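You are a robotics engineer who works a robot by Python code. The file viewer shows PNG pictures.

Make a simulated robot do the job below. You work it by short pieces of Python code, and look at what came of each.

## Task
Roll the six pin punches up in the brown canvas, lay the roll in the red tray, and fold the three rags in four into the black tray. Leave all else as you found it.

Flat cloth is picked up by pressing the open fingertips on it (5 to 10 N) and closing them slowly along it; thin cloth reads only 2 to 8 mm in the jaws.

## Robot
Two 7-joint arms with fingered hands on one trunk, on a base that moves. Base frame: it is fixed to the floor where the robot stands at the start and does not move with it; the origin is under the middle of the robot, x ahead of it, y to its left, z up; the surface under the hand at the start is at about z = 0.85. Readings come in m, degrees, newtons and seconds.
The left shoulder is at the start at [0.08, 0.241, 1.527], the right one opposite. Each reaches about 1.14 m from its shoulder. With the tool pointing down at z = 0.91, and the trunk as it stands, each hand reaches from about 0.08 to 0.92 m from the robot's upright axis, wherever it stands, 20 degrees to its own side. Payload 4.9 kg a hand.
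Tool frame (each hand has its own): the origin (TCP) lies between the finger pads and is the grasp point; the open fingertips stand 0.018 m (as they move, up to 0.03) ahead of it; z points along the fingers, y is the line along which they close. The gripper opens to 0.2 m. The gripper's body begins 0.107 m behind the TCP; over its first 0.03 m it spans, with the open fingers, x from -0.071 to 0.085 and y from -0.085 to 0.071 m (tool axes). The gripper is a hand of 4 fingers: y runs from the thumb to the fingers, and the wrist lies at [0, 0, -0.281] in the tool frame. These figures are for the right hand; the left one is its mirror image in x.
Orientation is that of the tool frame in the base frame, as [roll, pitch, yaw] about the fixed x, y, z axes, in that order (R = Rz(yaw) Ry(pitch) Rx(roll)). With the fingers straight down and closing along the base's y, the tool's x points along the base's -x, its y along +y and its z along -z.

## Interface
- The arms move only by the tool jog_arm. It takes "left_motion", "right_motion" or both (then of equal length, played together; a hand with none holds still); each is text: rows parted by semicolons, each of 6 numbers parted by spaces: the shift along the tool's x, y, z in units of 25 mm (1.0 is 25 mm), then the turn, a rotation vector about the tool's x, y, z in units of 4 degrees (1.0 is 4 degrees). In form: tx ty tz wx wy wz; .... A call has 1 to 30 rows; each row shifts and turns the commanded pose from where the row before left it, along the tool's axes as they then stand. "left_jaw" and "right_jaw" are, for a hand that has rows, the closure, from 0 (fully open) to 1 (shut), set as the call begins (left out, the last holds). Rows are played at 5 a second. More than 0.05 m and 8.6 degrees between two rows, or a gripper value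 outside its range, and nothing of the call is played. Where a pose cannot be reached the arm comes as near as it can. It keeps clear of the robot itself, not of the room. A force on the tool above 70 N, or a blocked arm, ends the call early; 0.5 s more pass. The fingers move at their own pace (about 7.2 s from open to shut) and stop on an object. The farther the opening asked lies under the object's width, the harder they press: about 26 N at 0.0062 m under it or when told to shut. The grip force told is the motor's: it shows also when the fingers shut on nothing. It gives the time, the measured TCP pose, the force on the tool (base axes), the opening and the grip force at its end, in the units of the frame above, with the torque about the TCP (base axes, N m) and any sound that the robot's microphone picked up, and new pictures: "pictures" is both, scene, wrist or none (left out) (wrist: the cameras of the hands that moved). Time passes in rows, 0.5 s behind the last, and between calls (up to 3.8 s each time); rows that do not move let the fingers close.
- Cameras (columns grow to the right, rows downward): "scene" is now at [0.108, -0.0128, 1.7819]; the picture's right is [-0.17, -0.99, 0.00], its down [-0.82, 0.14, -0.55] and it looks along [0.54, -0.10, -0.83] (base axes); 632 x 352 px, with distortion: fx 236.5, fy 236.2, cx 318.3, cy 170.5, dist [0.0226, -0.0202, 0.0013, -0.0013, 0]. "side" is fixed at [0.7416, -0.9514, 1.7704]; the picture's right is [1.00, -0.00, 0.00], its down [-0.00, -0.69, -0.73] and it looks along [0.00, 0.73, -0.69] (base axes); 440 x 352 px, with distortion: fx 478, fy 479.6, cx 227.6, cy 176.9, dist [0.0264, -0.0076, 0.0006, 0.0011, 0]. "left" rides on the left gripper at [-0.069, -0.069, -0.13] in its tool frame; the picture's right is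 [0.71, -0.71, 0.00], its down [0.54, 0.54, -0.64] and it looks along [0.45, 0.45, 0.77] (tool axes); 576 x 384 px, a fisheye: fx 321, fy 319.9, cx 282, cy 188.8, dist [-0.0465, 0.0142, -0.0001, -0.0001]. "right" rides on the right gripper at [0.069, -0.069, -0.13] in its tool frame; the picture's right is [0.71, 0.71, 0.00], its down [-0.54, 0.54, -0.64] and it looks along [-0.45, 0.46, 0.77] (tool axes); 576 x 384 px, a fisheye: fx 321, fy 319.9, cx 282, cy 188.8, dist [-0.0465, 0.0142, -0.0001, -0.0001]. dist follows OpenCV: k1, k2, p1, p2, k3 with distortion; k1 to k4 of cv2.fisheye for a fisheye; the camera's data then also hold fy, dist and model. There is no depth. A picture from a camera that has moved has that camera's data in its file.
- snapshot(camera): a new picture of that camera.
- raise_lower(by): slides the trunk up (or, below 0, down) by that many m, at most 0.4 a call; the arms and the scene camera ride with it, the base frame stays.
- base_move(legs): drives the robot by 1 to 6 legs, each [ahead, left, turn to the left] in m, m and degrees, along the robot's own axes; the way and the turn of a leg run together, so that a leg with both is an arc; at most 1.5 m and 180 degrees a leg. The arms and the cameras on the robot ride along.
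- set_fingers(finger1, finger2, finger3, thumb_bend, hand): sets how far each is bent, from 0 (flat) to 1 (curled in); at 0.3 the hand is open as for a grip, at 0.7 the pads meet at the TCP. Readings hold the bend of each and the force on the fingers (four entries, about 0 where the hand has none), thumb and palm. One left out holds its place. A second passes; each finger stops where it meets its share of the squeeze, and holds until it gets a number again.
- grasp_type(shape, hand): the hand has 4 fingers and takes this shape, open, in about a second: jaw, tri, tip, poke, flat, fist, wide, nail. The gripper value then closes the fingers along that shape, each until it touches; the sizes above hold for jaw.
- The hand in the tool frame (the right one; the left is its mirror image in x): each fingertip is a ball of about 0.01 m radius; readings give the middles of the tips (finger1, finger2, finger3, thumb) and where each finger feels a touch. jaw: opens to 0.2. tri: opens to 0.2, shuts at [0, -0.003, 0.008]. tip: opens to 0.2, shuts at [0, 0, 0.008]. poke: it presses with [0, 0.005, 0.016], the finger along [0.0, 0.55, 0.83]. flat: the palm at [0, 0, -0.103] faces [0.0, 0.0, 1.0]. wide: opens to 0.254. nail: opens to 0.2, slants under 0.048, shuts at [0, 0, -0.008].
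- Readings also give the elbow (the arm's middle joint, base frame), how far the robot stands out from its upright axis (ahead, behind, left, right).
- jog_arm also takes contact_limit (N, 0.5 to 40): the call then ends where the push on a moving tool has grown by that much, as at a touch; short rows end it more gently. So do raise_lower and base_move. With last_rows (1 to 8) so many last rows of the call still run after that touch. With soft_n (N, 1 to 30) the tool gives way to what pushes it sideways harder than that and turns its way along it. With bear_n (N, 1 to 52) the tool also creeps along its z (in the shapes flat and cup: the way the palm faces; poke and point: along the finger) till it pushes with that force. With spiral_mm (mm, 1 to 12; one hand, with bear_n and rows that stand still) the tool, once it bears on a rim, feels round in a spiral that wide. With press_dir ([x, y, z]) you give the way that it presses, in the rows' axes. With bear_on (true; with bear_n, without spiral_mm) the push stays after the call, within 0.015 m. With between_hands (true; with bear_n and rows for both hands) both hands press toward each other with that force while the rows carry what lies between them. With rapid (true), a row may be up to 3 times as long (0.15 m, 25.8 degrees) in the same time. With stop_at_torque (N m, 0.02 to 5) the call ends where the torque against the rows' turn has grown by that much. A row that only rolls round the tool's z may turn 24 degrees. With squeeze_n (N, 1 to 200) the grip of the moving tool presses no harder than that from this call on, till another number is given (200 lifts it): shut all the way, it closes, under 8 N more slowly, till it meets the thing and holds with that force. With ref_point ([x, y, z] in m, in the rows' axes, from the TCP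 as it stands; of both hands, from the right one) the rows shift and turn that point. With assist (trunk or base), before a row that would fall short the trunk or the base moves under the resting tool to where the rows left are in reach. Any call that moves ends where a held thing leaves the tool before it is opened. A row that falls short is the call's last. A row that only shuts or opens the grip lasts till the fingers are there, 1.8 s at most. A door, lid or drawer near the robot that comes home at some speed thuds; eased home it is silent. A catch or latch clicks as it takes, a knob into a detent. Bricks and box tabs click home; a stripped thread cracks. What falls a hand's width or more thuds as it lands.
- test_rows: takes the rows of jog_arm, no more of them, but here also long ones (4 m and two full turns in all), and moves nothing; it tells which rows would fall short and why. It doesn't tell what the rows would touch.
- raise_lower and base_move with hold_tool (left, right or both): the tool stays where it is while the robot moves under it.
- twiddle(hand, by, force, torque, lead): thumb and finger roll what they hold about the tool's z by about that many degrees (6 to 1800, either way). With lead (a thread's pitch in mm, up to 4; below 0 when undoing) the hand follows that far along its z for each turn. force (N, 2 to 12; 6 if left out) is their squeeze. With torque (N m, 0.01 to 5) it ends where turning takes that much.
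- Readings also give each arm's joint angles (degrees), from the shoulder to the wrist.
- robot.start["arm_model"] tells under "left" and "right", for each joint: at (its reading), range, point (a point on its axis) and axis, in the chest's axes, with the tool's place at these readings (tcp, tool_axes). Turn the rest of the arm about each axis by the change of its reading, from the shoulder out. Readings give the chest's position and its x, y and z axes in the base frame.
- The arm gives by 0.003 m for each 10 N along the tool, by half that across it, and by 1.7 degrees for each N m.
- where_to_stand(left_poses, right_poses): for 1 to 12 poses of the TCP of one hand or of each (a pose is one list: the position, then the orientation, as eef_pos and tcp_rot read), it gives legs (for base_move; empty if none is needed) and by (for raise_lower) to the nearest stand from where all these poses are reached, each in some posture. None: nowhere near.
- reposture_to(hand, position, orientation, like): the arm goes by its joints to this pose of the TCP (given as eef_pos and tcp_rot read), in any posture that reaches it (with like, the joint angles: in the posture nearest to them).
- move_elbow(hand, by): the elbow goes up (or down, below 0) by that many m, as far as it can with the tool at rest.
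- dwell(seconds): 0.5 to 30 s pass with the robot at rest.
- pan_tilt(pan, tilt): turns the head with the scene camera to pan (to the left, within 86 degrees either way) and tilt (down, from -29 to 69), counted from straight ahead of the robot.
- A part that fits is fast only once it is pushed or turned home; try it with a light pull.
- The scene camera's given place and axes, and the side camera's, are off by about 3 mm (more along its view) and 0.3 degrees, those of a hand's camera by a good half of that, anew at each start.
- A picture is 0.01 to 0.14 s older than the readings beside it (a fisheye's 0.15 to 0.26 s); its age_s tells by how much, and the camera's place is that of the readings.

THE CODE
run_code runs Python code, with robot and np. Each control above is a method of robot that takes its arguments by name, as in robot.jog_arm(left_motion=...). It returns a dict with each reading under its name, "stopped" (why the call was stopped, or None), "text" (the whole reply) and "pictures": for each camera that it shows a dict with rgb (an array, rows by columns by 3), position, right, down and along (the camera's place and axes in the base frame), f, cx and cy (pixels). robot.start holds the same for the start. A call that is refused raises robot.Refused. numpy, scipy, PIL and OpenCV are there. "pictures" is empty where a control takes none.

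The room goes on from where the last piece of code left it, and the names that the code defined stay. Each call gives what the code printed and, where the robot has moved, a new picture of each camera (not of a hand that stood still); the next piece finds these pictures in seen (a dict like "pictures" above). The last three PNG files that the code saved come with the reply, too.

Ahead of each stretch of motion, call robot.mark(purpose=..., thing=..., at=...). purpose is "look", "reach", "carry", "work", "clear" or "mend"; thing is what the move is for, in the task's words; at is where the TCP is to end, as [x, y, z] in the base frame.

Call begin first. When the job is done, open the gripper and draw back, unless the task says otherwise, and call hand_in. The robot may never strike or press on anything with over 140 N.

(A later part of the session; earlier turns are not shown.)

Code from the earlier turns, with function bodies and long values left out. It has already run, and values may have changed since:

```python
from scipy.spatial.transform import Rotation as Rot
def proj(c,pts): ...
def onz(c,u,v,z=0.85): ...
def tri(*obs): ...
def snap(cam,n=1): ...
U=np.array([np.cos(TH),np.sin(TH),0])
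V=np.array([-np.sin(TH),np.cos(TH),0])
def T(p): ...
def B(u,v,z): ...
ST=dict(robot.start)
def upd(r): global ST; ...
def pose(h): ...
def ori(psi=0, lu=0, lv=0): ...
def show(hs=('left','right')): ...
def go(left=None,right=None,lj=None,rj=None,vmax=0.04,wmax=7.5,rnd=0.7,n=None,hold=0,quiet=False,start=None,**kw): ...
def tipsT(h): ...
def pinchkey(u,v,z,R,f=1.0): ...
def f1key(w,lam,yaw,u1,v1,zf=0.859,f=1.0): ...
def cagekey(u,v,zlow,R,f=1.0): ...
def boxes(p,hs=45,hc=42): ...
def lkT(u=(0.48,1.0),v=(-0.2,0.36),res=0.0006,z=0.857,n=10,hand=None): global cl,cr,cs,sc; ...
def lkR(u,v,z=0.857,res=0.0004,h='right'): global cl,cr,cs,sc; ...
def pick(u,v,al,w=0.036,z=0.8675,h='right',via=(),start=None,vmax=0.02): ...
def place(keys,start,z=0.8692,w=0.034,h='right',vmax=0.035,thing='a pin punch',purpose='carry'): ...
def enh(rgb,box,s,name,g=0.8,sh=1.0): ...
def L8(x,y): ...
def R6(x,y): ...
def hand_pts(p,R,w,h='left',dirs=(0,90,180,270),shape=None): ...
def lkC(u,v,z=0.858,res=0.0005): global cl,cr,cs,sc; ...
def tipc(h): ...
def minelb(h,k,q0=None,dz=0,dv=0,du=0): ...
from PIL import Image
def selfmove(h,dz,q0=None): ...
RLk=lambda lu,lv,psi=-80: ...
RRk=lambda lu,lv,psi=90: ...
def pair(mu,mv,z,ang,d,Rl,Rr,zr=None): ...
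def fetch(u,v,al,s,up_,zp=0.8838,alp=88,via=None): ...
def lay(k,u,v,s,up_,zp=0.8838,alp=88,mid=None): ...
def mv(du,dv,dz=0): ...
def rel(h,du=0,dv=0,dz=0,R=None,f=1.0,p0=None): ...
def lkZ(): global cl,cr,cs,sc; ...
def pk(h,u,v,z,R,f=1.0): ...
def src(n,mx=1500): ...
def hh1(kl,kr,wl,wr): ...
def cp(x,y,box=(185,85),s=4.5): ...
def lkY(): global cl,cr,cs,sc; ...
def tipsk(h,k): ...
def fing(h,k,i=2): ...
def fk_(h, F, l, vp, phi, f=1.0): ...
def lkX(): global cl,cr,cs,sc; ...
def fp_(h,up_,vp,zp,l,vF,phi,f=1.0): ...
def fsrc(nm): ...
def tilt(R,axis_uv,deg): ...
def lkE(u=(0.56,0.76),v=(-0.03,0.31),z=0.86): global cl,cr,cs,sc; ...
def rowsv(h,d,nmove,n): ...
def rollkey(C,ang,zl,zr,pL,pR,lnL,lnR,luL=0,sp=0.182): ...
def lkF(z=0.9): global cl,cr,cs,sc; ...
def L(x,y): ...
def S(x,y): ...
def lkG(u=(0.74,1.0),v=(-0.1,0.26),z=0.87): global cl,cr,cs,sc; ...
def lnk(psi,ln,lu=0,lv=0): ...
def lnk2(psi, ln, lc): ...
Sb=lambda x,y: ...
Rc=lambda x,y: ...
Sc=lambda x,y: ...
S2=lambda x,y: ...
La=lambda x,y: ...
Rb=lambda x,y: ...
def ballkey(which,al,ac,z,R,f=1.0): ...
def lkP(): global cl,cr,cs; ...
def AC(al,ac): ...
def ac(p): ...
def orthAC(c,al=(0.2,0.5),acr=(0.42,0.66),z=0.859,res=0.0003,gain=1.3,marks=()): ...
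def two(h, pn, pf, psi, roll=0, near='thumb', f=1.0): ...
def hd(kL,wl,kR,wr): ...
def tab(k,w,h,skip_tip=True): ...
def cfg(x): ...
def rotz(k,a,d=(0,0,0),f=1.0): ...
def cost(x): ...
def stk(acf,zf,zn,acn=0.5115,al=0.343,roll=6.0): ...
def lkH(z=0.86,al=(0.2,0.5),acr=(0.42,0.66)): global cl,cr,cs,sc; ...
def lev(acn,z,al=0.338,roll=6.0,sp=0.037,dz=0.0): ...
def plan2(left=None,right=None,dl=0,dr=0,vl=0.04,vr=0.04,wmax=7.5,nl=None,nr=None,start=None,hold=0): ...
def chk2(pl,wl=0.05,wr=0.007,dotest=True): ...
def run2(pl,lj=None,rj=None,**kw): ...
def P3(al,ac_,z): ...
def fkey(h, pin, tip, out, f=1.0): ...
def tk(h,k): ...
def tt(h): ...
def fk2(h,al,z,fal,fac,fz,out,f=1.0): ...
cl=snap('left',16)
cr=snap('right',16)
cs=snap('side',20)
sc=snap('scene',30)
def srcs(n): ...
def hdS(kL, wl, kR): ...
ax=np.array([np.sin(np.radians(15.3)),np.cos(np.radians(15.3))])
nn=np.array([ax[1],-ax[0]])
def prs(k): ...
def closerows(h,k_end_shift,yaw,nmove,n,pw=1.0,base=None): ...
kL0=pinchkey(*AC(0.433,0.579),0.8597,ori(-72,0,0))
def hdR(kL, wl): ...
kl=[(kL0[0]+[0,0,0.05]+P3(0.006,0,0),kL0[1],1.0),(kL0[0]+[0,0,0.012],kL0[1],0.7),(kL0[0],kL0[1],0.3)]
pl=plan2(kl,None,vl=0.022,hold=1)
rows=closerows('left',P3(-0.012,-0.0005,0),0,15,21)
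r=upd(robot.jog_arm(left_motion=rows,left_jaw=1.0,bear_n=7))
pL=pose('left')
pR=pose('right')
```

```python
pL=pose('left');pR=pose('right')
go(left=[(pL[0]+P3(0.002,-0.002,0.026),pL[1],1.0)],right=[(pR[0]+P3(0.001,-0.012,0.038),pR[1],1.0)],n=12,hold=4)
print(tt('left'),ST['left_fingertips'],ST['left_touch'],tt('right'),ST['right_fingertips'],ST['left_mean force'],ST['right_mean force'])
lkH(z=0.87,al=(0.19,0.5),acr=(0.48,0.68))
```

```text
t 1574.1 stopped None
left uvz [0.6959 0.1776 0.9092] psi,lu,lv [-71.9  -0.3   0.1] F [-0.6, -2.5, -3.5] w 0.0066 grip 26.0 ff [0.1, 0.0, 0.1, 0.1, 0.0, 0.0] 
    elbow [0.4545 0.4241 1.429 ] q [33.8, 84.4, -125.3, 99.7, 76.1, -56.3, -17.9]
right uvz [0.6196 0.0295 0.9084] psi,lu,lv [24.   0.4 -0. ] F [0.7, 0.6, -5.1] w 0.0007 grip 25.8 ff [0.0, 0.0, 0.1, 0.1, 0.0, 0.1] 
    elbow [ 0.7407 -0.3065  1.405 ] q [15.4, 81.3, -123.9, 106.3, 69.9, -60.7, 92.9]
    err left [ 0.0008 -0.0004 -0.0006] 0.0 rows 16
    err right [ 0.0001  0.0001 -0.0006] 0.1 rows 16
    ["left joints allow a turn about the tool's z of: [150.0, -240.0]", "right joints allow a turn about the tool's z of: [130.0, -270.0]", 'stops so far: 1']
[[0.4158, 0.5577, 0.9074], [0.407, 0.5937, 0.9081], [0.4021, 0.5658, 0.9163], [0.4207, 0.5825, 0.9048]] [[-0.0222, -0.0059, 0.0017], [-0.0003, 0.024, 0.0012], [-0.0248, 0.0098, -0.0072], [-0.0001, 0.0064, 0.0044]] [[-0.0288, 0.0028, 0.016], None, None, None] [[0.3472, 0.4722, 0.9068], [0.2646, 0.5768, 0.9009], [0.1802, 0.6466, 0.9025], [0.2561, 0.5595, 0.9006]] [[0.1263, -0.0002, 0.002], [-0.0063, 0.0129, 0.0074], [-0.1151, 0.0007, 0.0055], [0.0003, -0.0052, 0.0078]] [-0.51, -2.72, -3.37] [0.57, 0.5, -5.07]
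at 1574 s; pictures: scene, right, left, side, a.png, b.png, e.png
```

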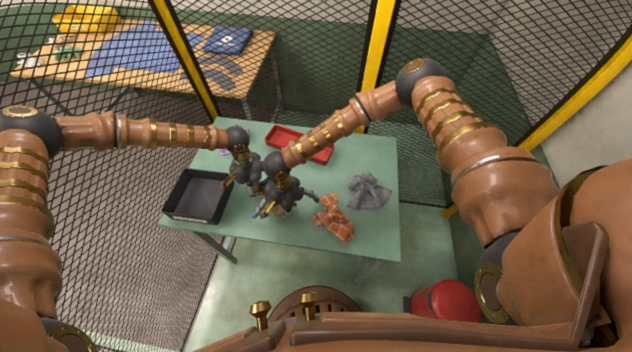

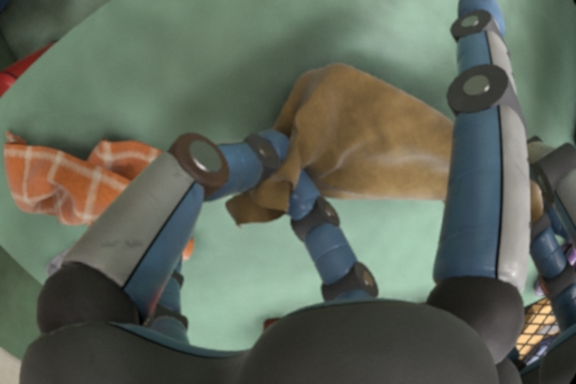

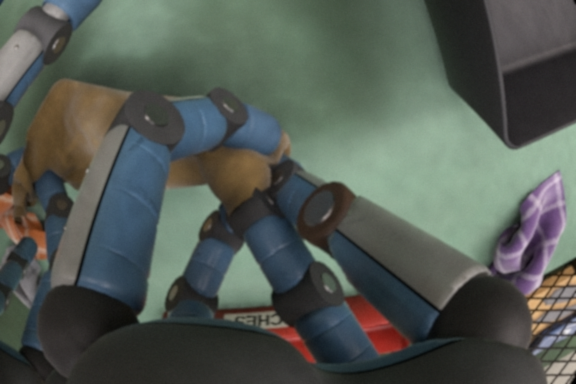

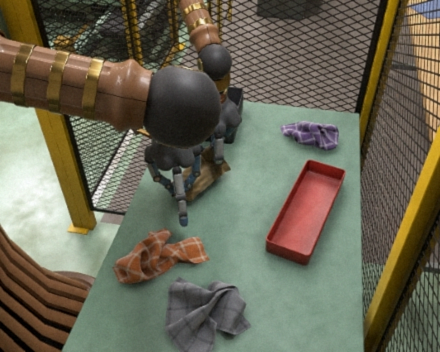

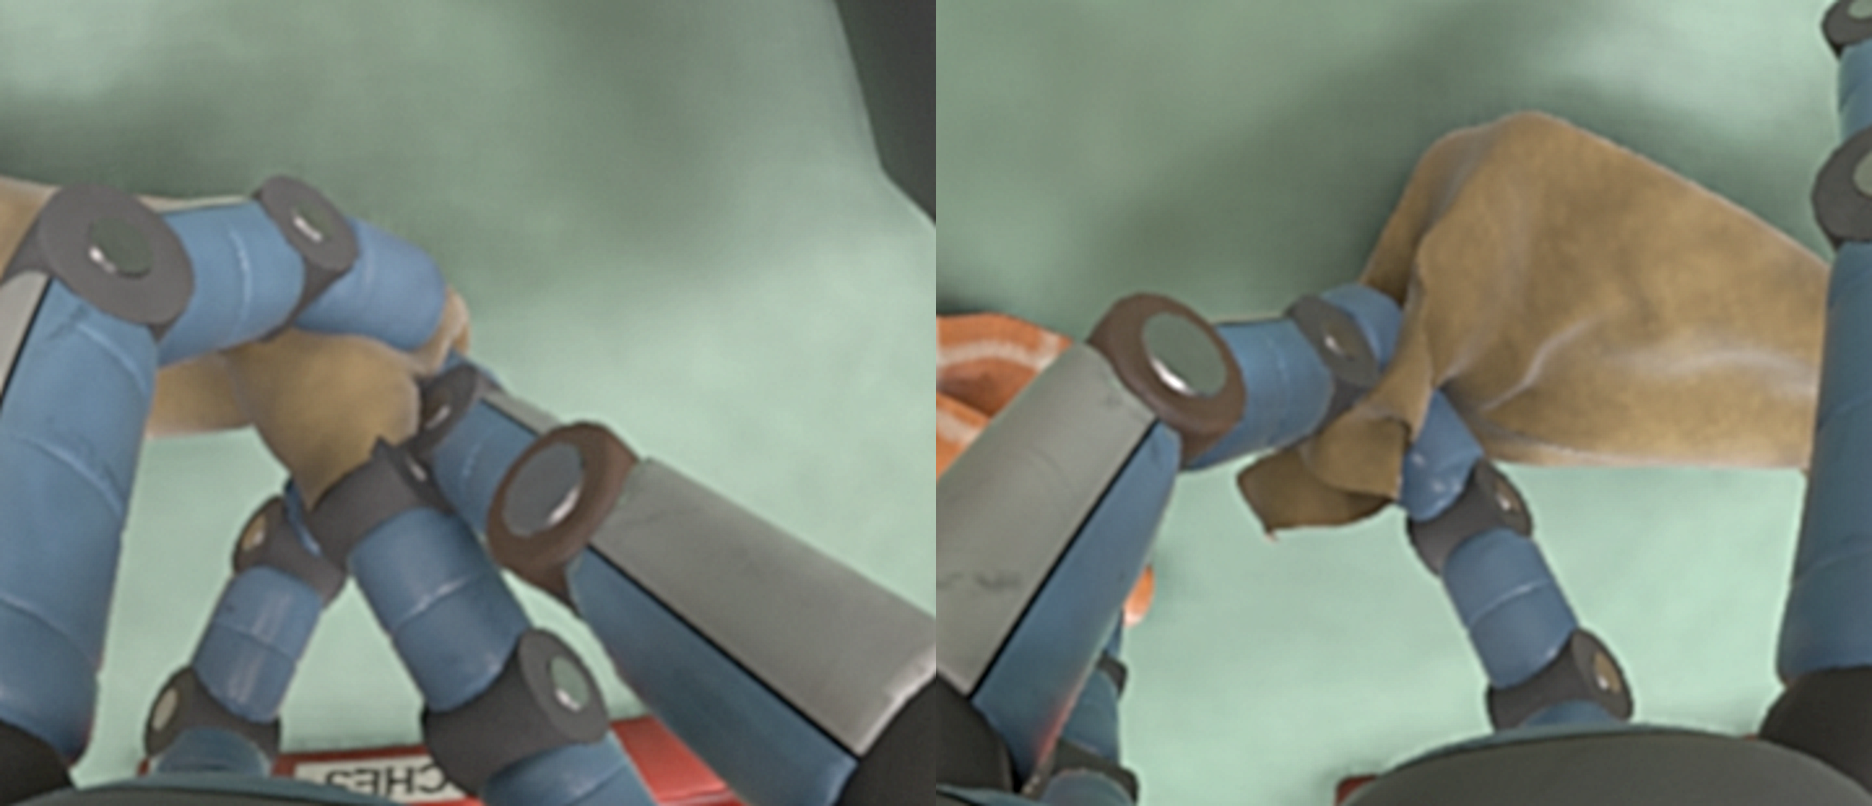

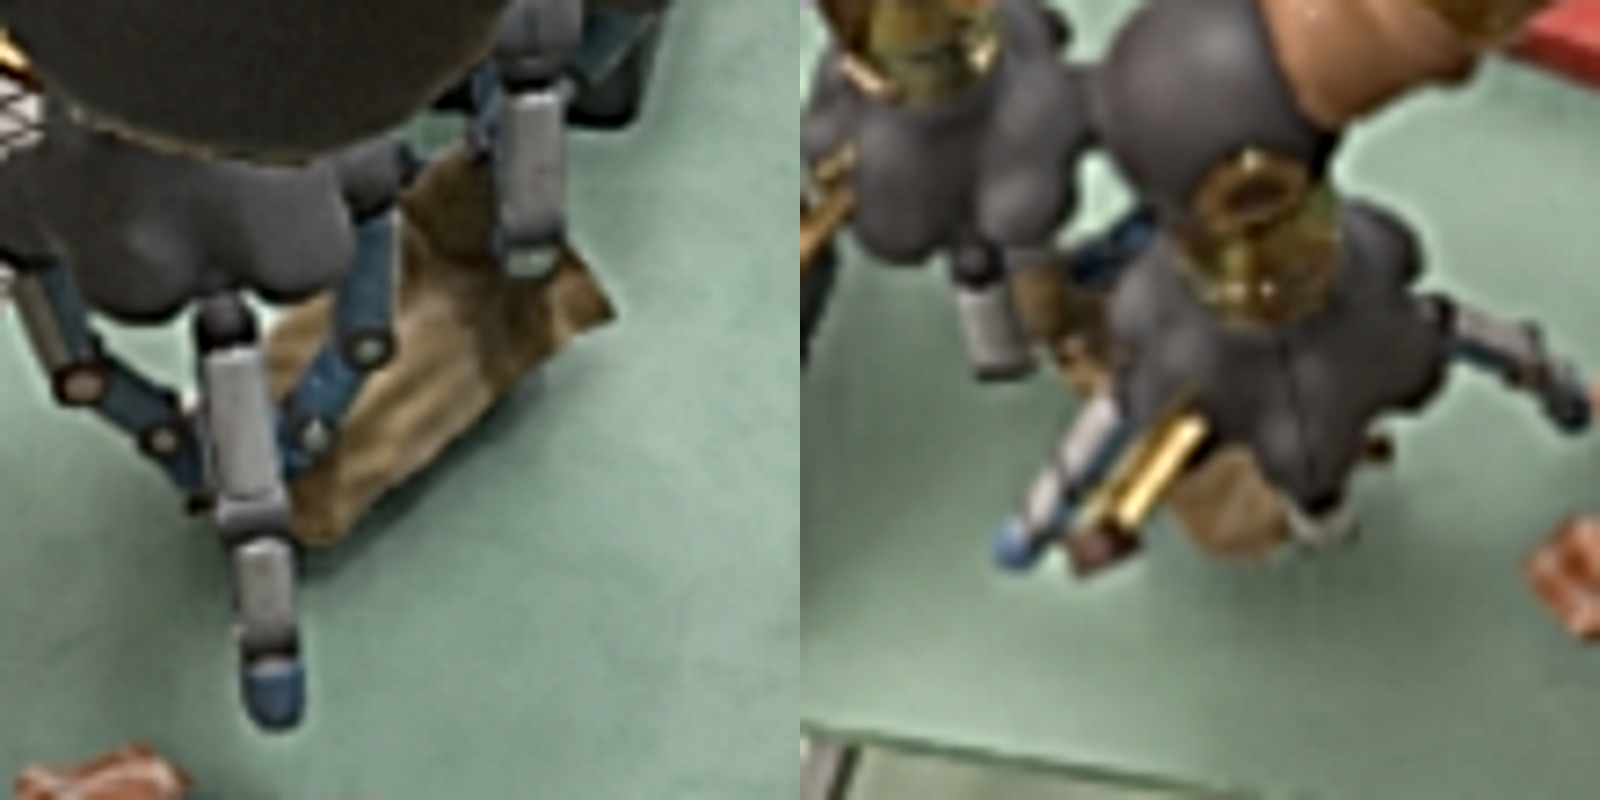

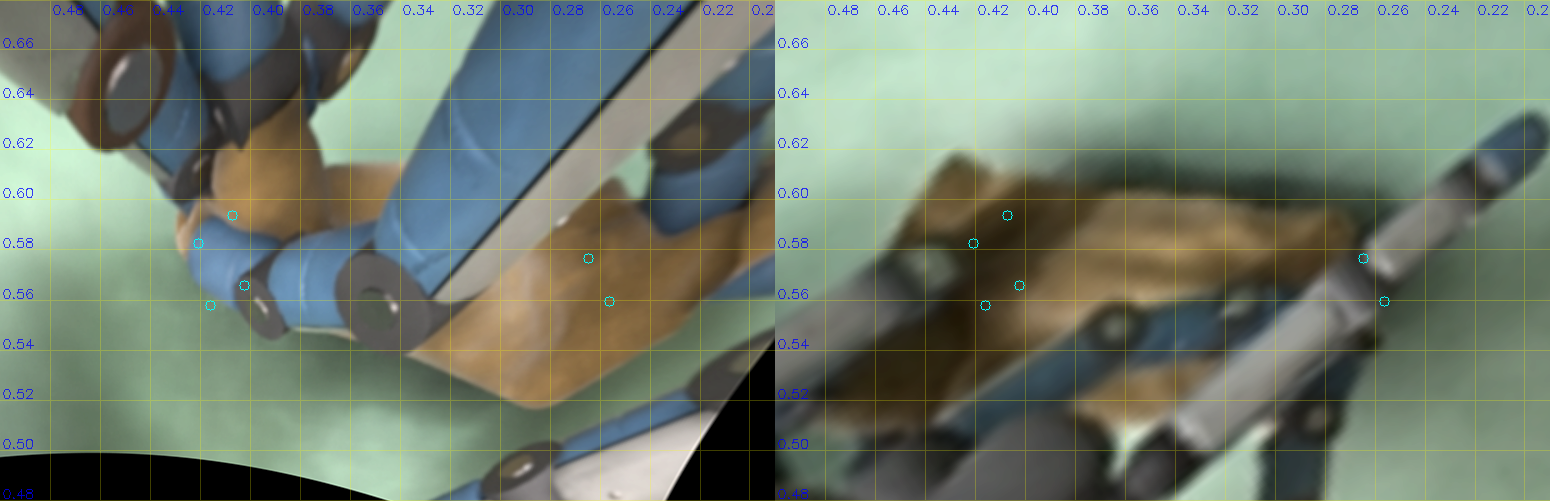

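```python
pL=pose('left');pR=pose('right')
go(left=[(pL[0]+P3(0.001,0.004,0.035),pL[1],1.0)],right=[(pR[0]+P3(0.0,0.008,0.043),pR[1],1.0)],n=10,hold=4)
print(tt('left'),ST['left_fingertips'],tt('right'),ST['right_fingertips'],ST['left_mean force'],ST['right_mean force'])
lkH(z=0.9,al=(0.19,0.5),acr=(0.48,0.68))
```

```text
t 1577.0 stopped None
left uvz [0.6998 0.178  0.9443] psi,lu,lv [-71.8  -0.3   0.1] F [-0.3, -1.2, -3.8] w 0.0066 grip 26.1 ff [0.0, 0.0, 0.0, 0.0, 0.0, 0.1] 
    elbow [0.4534 0.43   1.453 ] q [34.5, 87.5, -123.3, 102.2, 78.6, -57.9, -18.0]
right uvz [0.6266 0.0258 0.9525] psi,lu,lv [23.9  0.4 -0.1] F [-0.3, 0.1, -6.5] w 0.0007 grip 25.6 ff [0.0, 0.0, 0.0, 0.1, 0.0, 0.1] 
    elbow [ 0.7472 -0.3196  1.435 ] q [17.2, 85.0, -121.3, 110.0, 73.2, -62.6, 92.4]
    err left [-0.0002  0.001   0.0001] 0.1 rows 14
    err right [-0.0004 -0.0007  0.0011] 0.14 rows 14
    ["left joints allow a turn about the tool's z of: [150.0, -240.0]", "right joints allow a turn about the tool's z of: [120.0, -270.0]", 'stops so far: 1']
[[0.4181, 0.5607, 0.9436], [0.4089, 0.5972, 0.9432], [0.4039, 0.5693, 0.9514], [0.4225, 0.586, 0.9399]] [[-0.0222, -0.0066, 0.0006], [-0.0003, 0.024, 0.0012], [-0.0248, 0.0098, -0.0072], [-0.0001, 0.0064, 0.0044]] [[0.3465, 0.4803, 0.9509], [0.2637, 0.5847, 0.945], [0.1793, 0.6543, 0.9466], [0.2553, 0.5674, 0.9447]] [[0.1263, -0.0002, 0.002], [-0.0063, 0.0129, 0.0074], [-0.1151, 0.0007, 0.0055], [0.0003, -0.0052, 0.0078]] [-0.25, -1.39, -3.62] [-0.53, 0.03, -6.16]
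at 1577 s; pictures: scene, right, left, side, a.png, b.png, e.png
```

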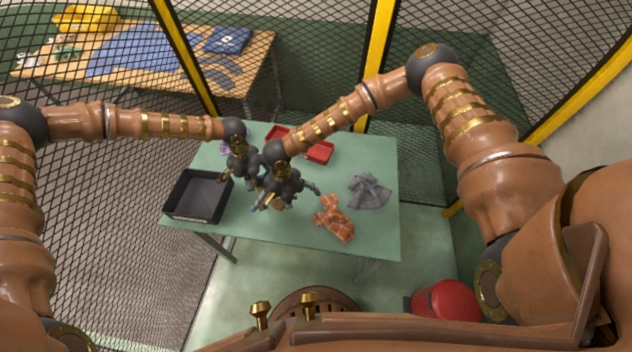

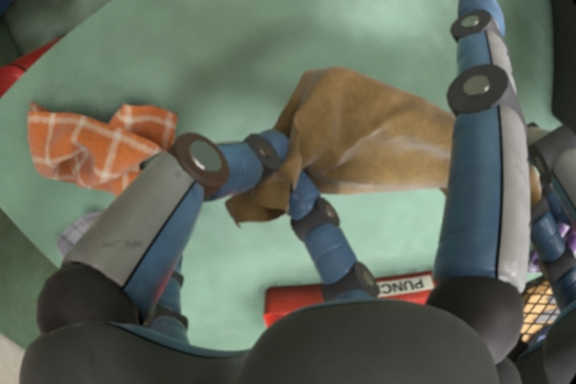

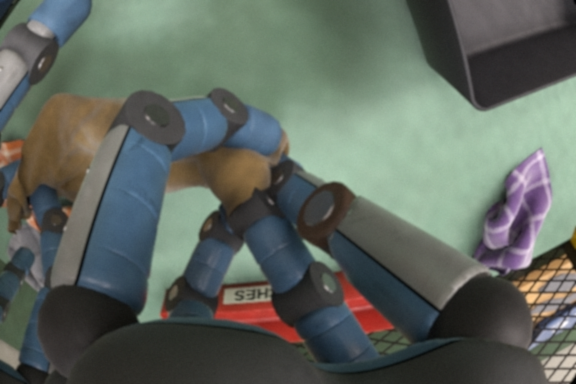

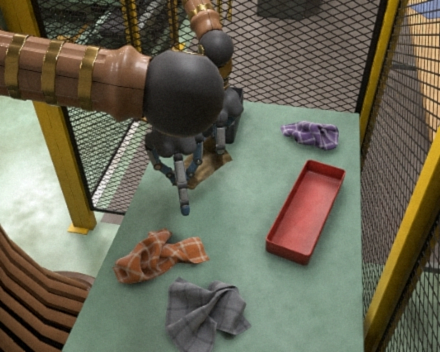

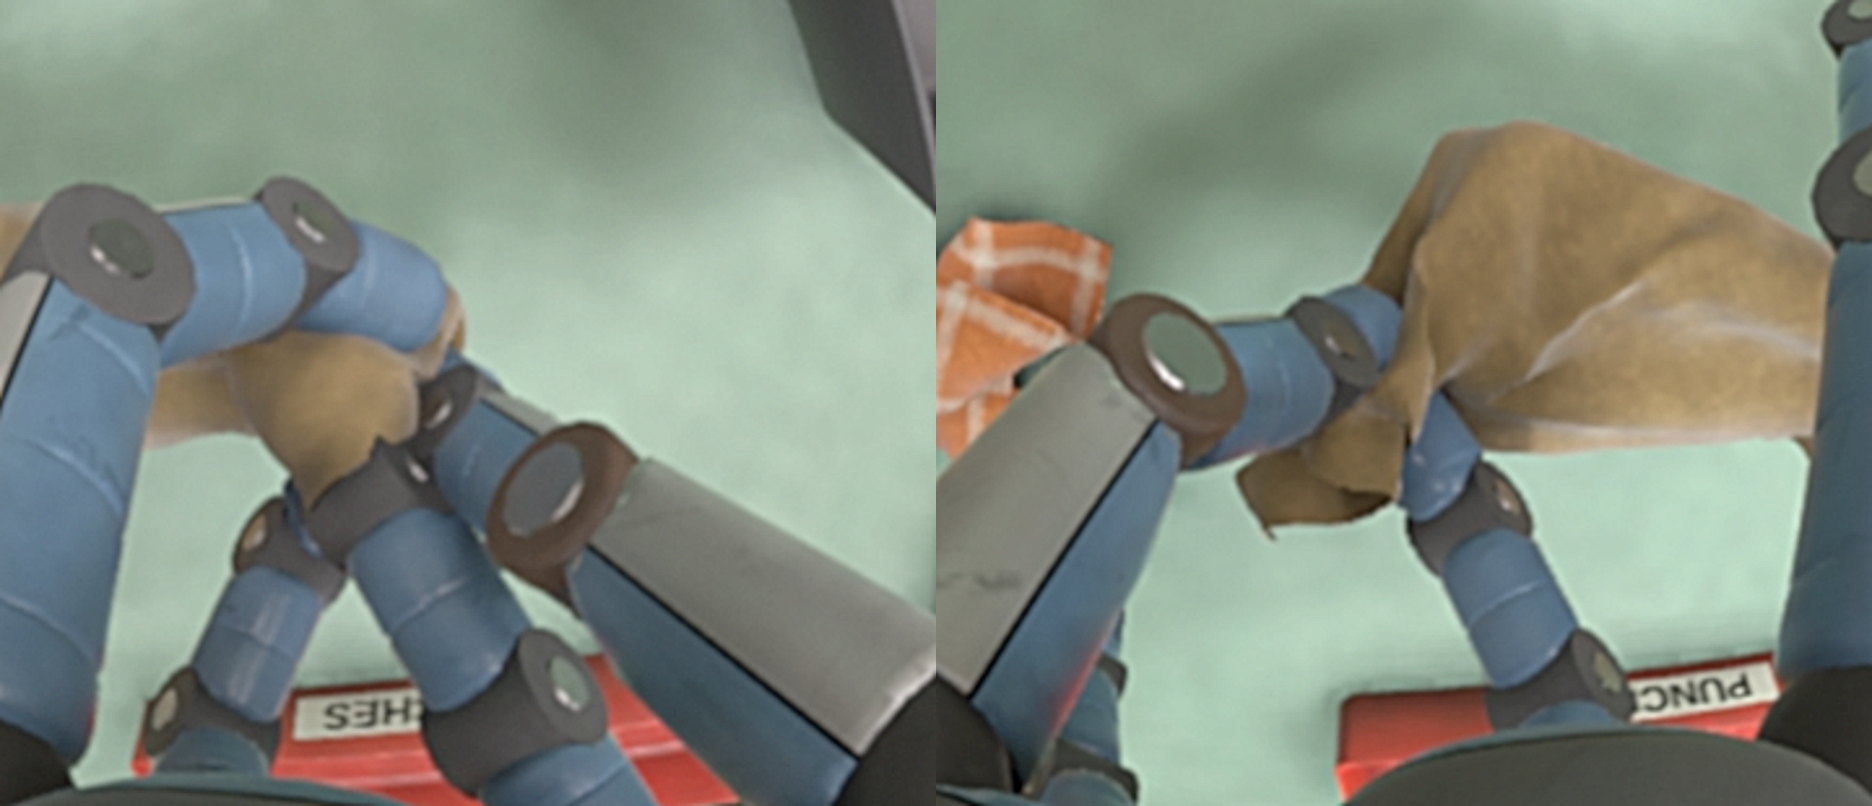

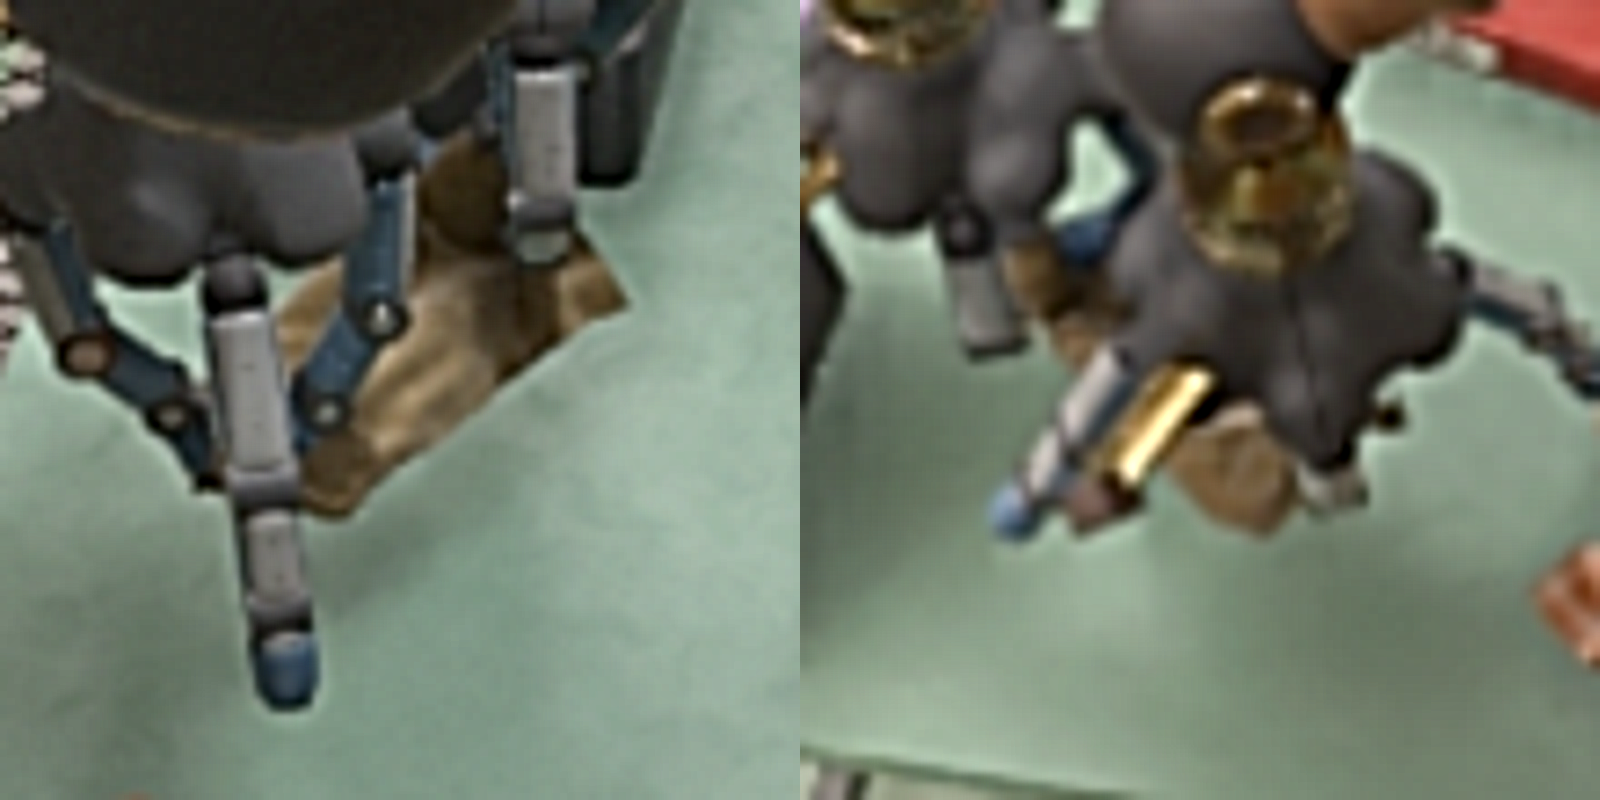

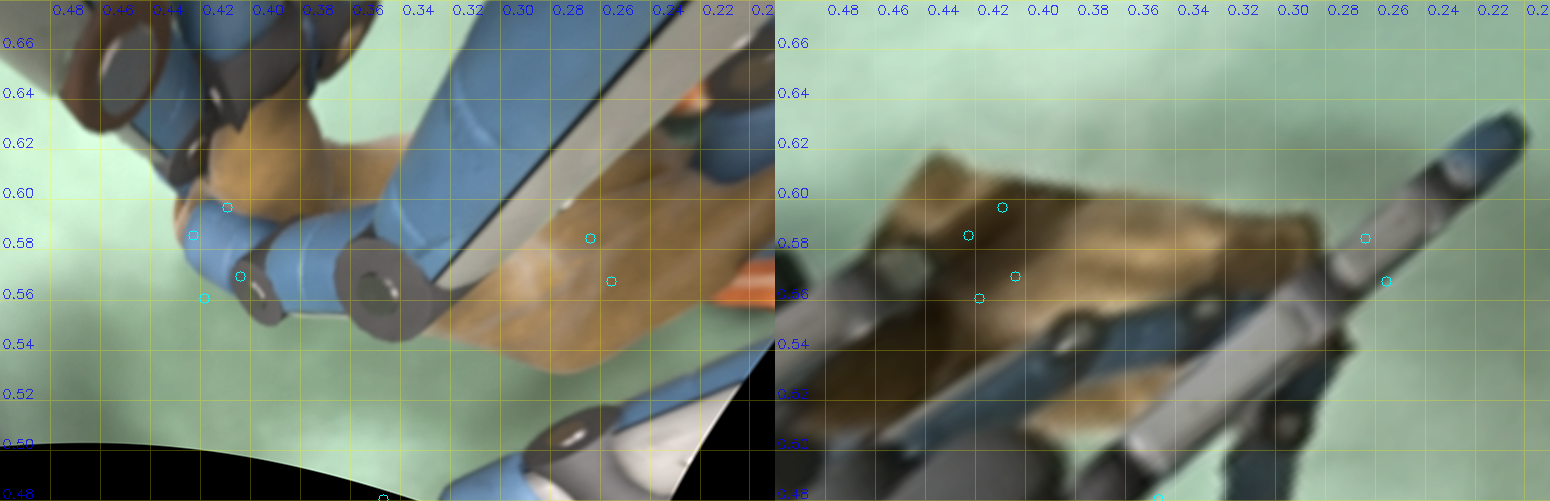

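```python
p,e=tri((cr,338,67),(cl,62,93));print(ac(T(p)),T(p),e)
p,e=tri((cr,312,71),(cl,50,99));print(ac(T(p)),T(p),e)
pc=B(*AC(0.345,0.58),0.9);x,y=np.ravel(proj(sc,pc))[:2];x=int(x);y=int(y)
p,e=tri((cr,338,67),(sc,x-45+(1255-800)/8.89,y-45+535/8.89));print(ac(T(p)),T(p),e)
def lc(): 
    t=np.array(tipsT('left'));return t.mean(0)
def rc():
    t=np.array(tipsT('right'));return (t[1]+t[3])/2
print(lc(),rc(),np.degrees(np.arctan2(*(lc()-rc())[:2])),np.linalg.norm((lc()-rc())[:2]))
PL0=pose('left');PR0=pose('right');C0=(lc()+rc())/2;ANG0=np.degrees(np.arctan2(*(lc()-rc())[:2]))
LC0=B(*lc());RC0=B(*rc());CB=B(*C0)
def rigid(C,ang,roll=0,dzl=0,dzr=0,lnR=0,spread=0,f=1.0):
    Rz=Rot.from_euler('z',ANG0-ang,degrees=True);a=np.radians(ang);axis=B(np.sin(a),np.cos(a),0);acrs=B(np.cos(a),-np.sin(a),0)
    Rr=Rot.from_rotvec(-axis*np.radians(roll));o=[]
    for P0_,c0,dz,ln,sp in((PL0,LC0,dzl,0,spread/2),(PR0,RC0,dzr,lnR,-spread/2)):
        cc=B(*C)+Rz.apply(c0-CB)+[0,0,dz]+axis*sp;Q=Rot.from_rotvec(acrs*np.radians(ln))*Rr*Rz
        o.append((cc+Q.apply(P0_[0]-c0),Q*P0_[1],f))
    return o
c=np.array([0.959,0.048])
def CT(dal,dac,z): q=c+ax*dal+nn*dac;return (q[0],q[1],z)
Ks=[rigid((0.70,0.10,0.985),ANG0,0),rigid((0.83,0.08,0.992),19,4),rigid(CT(-0.005,-0.012,0.99),15.3,9),rigid(CT(-0.005,-0.012,0.965),15.3,9,f=0.5)]
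pl=plan2([k[0] for k in Ks],[k[1] for k in Ks],vl=0.016,vr=0.016,nl=27,nr=27,hold=2);chk2(pl,0.02,0.007)
print(np.round(tipsk('left',Ks[-1][0]),3),np.round(tipsk('right',Ks[-1][1]),3))
```

```text
[0.2905 0.5283] [0.5987 0.0712 0.9109] [0.0001, 0.0001]
[0.2762 0.5311] [0.5959 0.0569 0.9097] [0.0007, 0.0007]
[0.3004 0.5475] [0.6202 0.0732 0.8601] [0.0033, 0.0033]
[0.691125 0.1663   0.944525] [0.6313  0.02455 0.94485] 22.881974928854902 0.15385737916980127
hand-hand [40, 40, 39, 39, 38, 38, 38, 38, 39, 39, 39, 40, 40, 40, 40, 41, 41, 41, 41, 42, 42, 42, 41, 40, 40, 40, 40, 40, 40]
left black,red,table,lf,bf [ 67.8  58.6 101.3 310.   94.2] [ 0 26  0  4 25]
   elbow v 0.262 0.429 q [   9.   79. -110.   49.   93.  -59.  -40.]
right black,red,table,lf,bf [127.1  62.8  86.9 391.8 126.4] [ 0 26  0  3 25]
   elbow v -0.359 -0.319 q [  22.   87. -120.   80.   83.  -61.   49.]
every row is in reach
[[0.951 0.13  0.961]
 [0.984 0.112 0.966]
 [0.954 0.114 0.97 ]
 [0.977 0.127 0.962]] [[ 0.855  0.08   0.956]
 [ 0.935 -0.026  0.967]
 [ 0.98  -0.125  0.979]
 [ 0.916 -0.03   0.964]]
at 1577 s; pictures: scene, side
```

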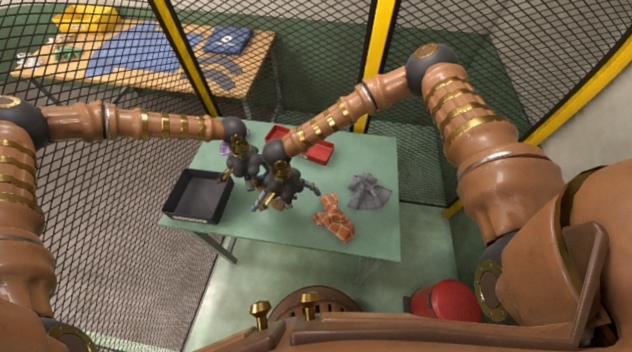

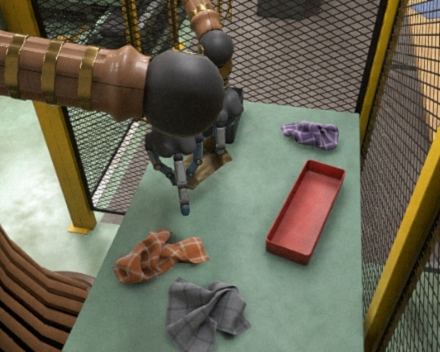

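```python
Ks=[rigid((0.70,0.10,0.985),ANG0,0),rigid((0.83,0.08,0.992),18,4),rigid(CT(-0.005,0.003,0.985),12.5,8),rigid(CT(-0.005,0.005,0.962),12,8,f=0.5)]
pl=plan2([k[0] for k in Ks],[k[1] for k in Ks],vl=0.016,vr=0.016,nl=28,nr=28,hold=2);chk2(pl,0.02,0.007)
robot.mark(purpose='carry',thing='canvas roll to the red tray',at=list(map(float,rigid(CT(-0.005,0.005,0.89),12,8)[0][0])))
run2(pl)
print(ST['left_fingertips'],ST['right_fingertips'],ST['left_mean force'],ST['right_mean force'])
def lkTr(z=0.893):
    global cl,cr,cs,sc
    cl=snap('left',8);cr=snap('right',8);cs=snap('side',12);sc=snap('scene',14)
    Image.fromarray(np.hstack([enh(cl['rgb'],(0,20,400,340),2.4,None,0.7,1.2),enh(cr['rgb'],(160,20,560,340),2.4,None,0.8,1.2)])).save('a.png')
    pc=B(0.959,0.048,0.88);o=[]
    for c_,hw in((cs,65),(sc,50)):
        x,y=np.ravel(proj(c_,pc))[:2];x=int(x);y=int(y);im=enh(c_['rgb'],(x-hw,y-hw,x+hw,y+hw),900/(2*hw),None,0.85,1.2);o.append(np.array(Image.fromarray(im).resize((900,900))))
    Image.fromarray(np.hstack(o)).save('b.png')
lkTr()
```

```text
hand-hand [40, 40, 39, 38, 37, 37, 37, 38, 38, 38, 38, 39, 39, 39, 40, 40, 40, 41, 41, 41, 42, 42, 42, 41, 40, 40, 40, 40, 40, 40]
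left black,red,table,lf,bf [ 67.8  61.6 101.2 310.   83.7] [ 0 27  0  4 27]
   elbow v 0.235 0.429 q [   5.   78. -109.   43.   94.  -60.  -40.]
right black,red,table,lf,bf [127.1  52.8  86.9 391.8  98.2] [ 0 27  0  3 27]
   elbow v -0.361 -0.319 q [  22.   86. -119.   76.   85.  -60.   41.]
every row is in reach
t 1583.9 stopped None
left uvz [0.9846 0.13   0.9621] psi,lu,lv [-60.9  -7.8   1.6] F [-1.3, -2.3, -4.5] w 0.0066 grip 26.4 ff [0.0, 0.0, 0.0, 0.0, 0.0, 0.1] 
    elbow [0.5674 0.2444 1.396 ] q [6.7, 78.9, -109.8, 46.3, 93.6, -60.0, -37.6]
right uvz [ 0.9404 -0.0319  0.9697] psi,lu,lv [35.  -7.5  1.6] F [0.9, 0.1, -4.1] w 0.0007 grip 26.1 ff [0.0, 0.0, 0.0, 0.0, 0.1, 0.0] 
    elbow [ 0.7506 -0.3606  1.452 ] q [22.6, 87.0, -119.2, 77.8, 84.1, -60.3, 42.8]
    err left [-0.0001 -0.0002  0.    ] 0.36 rows 30
    err right [-0.0003  0.001   0.0006] 0.22 rows 30
    ['stops so far: 1']
[[-0.0203, -0.008, 0.0011], [-0.0003, 0.024, 0.0012], [-0.0248, 0.0098, -0.0072], [-0.0001, 0.0064, 0.0044]] [[0.1263, -0.0002, 0.002], [-0.0086, 0.0137, 0.0068], [-0.1151, 0.0007, 0.0055], [0.0003, -0.0052, 0.0078]] [-0.96, -2.23, -3.11] [0.79, 0.59, -4.53]
at 1584 s; pictures: scene, right, left, side, a.png, b.png
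```

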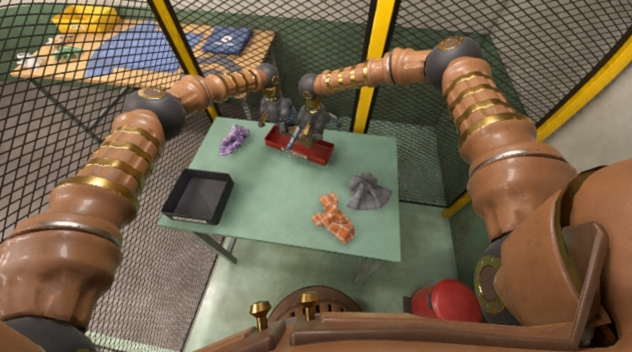

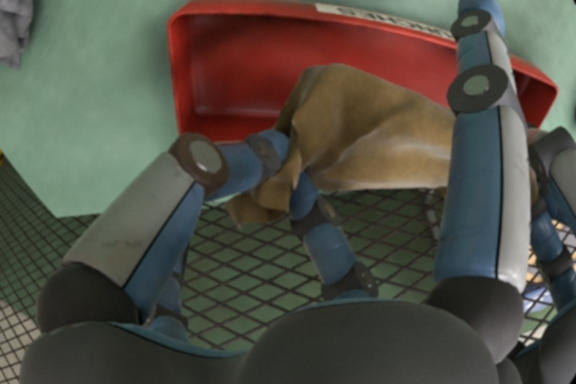

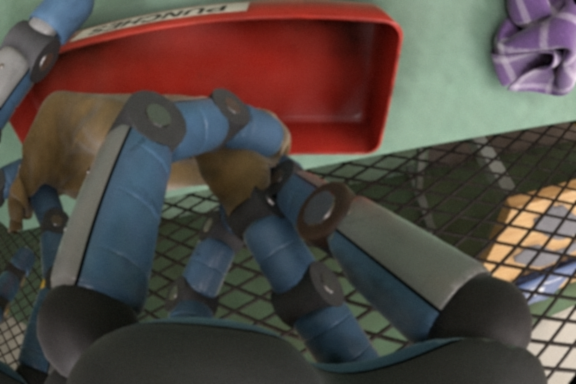

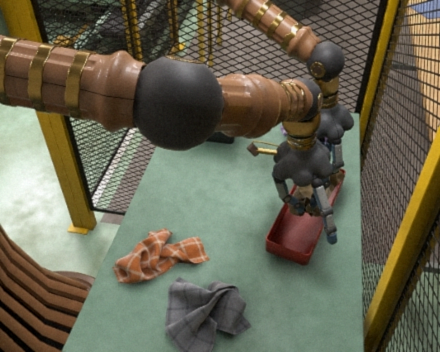

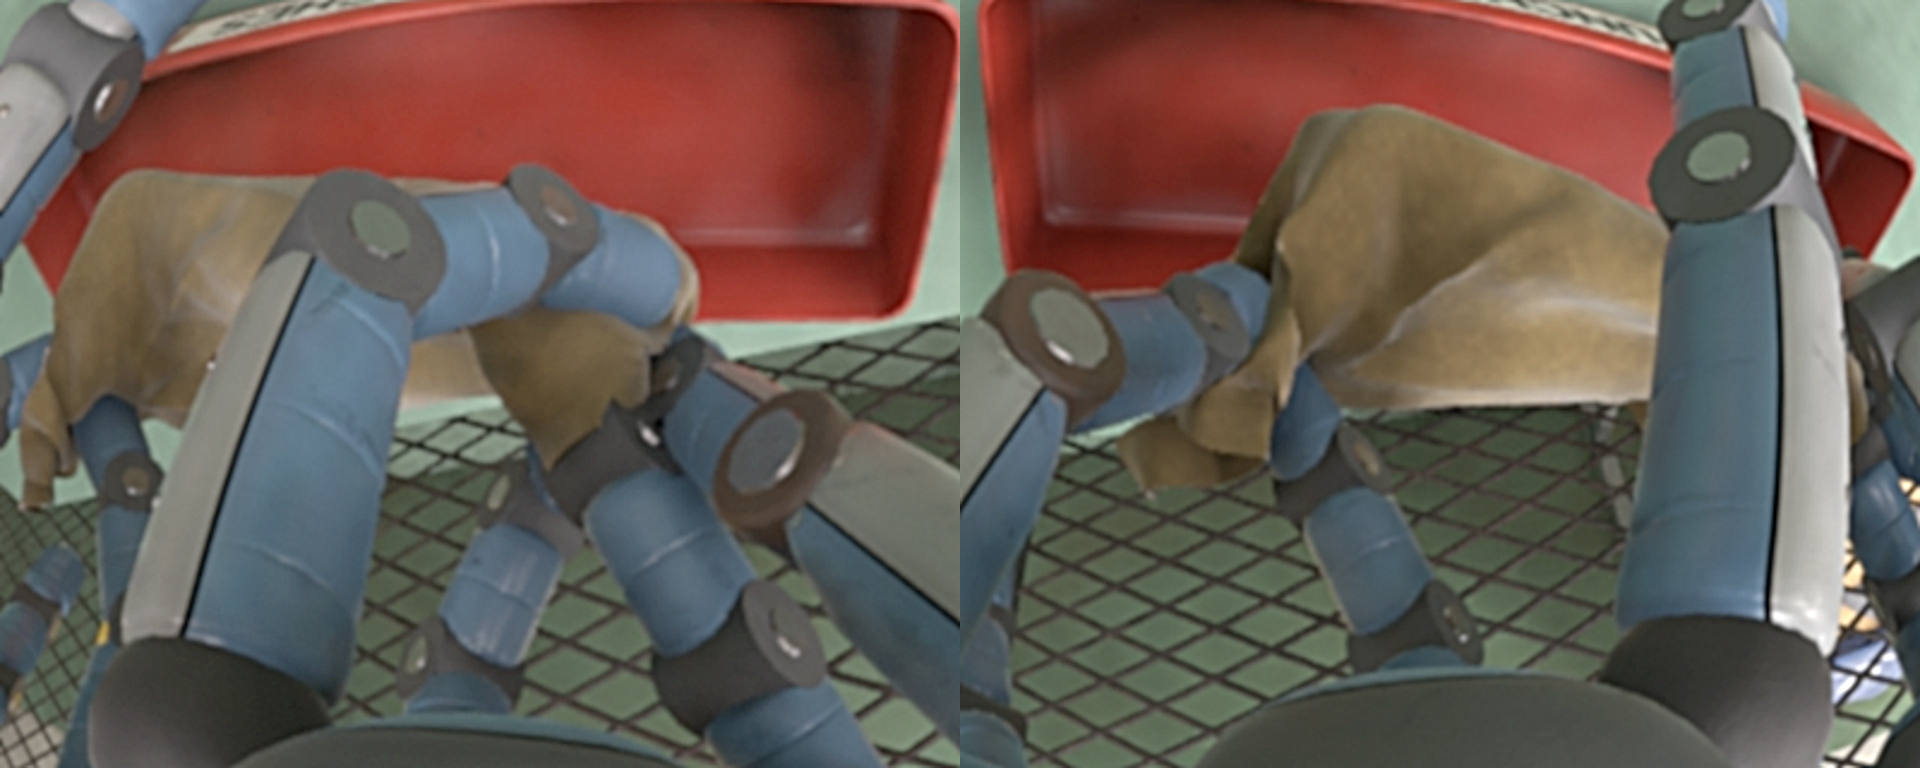

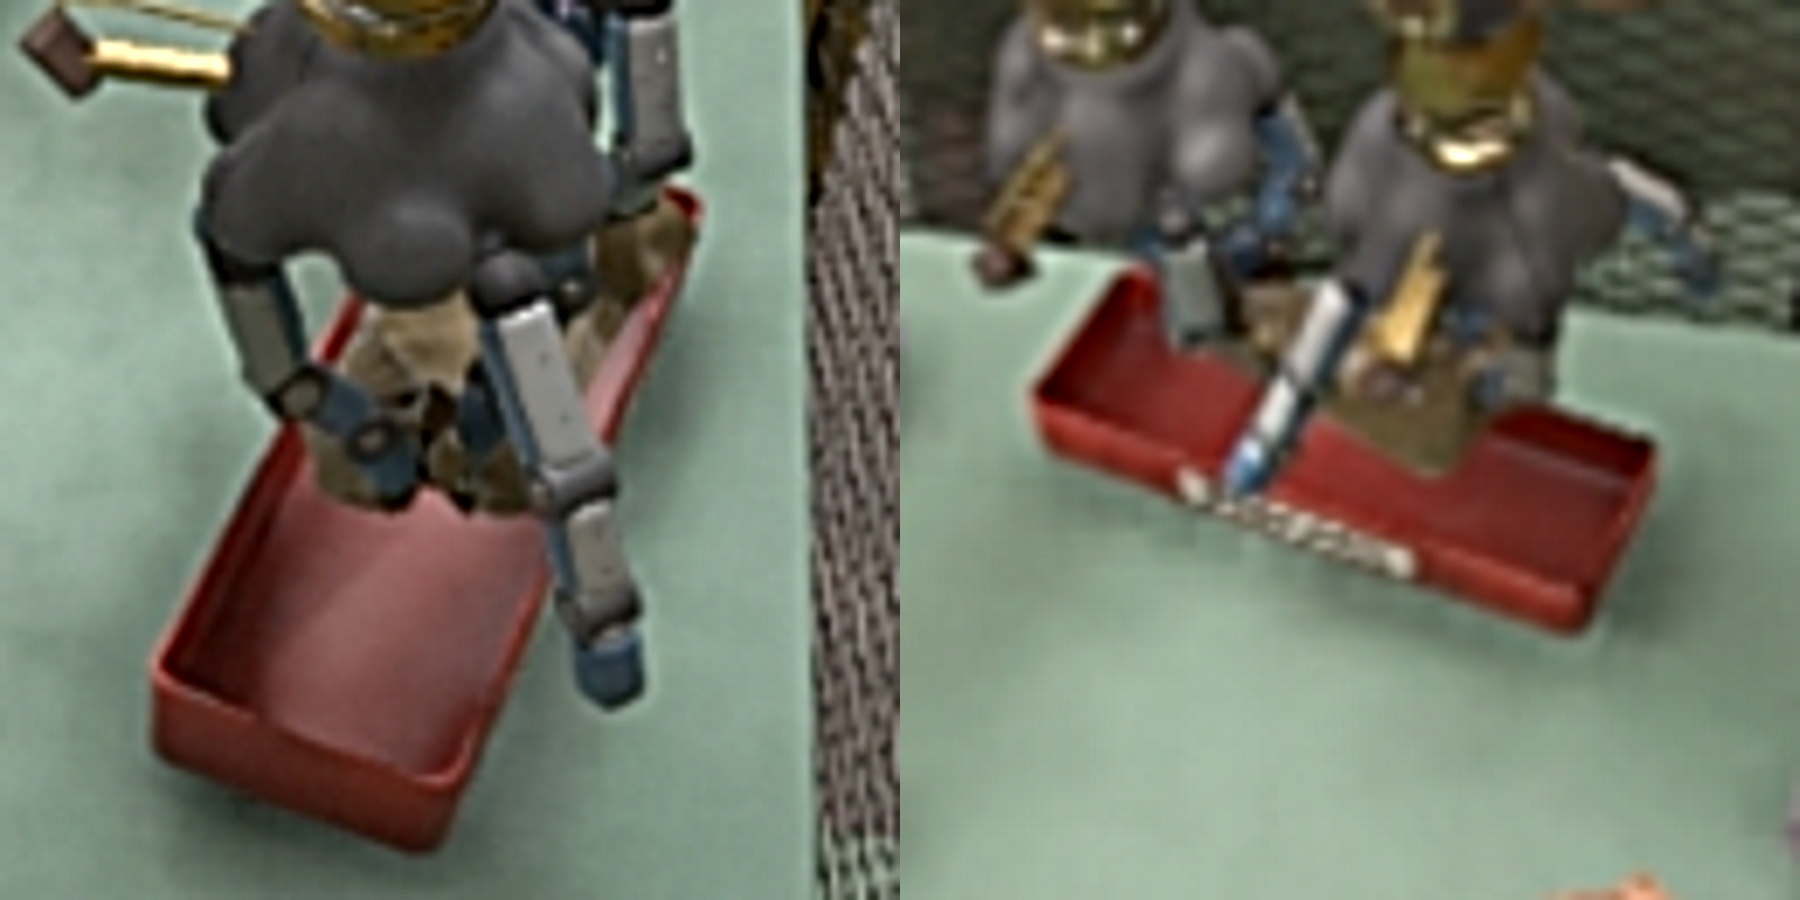

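```python
def tc(p): q=np.array(p)[:2]-c;return np.round([q@ax,q@nn],4)
for c_,pts in((cr,[(170,22),(215,12),(300,17),(400,33),(552,88),(180,128),(230,141)]),(cl,[(398,27),(378,153),(300,154),(250,18),(100,42)])):
    print([tc(T(onz(c_,x,y,0.892)) if False else onz(c_,x,y,0.892)).tolist() for x,y in pts])
p,e=tri((cr,341,64),(cl,60,91));print(tc(T(p)),T(p),e)
print(tc(lc()),tc(rc()),[tc(t) for t in tipsT('right')])
Kd=[rigid(CT(-0.005,0.005,0.93),12,8),rigid(CT(-0.005,0.005,0.89),12,8,f=0.6),rigid(CT(-0.005,0.004,0.876),12,7,f=0.5)]
pl=plan2([k[0] for k in Kd],[k[1] for k in Kd],vl=0.008,vr=0.008,nl=14,nr=14,hold=1);chk2(pl,0.02,0.007)
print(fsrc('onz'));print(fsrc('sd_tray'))
```

```text
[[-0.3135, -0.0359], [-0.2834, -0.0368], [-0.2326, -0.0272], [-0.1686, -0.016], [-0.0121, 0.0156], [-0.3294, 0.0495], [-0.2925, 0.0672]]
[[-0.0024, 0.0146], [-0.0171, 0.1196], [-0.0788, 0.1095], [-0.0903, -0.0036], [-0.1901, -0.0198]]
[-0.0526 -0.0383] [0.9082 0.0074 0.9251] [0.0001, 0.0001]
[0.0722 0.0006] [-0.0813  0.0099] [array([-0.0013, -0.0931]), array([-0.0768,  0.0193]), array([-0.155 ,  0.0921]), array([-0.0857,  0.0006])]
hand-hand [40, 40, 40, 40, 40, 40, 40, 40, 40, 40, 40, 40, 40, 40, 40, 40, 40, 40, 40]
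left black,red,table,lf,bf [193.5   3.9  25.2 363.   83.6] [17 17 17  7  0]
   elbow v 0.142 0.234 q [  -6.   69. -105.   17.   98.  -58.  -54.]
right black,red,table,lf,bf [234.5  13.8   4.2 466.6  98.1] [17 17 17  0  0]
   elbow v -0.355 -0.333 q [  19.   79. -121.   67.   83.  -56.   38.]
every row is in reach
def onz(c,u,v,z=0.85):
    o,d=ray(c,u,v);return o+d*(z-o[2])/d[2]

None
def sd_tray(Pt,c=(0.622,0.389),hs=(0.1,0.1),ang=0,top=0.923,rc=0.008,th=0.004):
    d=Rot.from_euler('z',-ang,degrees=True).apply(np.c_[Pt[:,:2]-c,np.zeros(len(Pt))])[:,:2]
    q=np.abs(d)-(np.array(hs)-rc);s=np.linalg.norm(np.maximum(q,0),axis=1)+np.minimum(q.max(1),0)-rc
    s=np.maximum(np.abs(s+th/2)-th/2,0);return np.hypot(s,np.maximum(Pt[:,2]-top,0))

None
at 1584 s; pictures: scene, side
```

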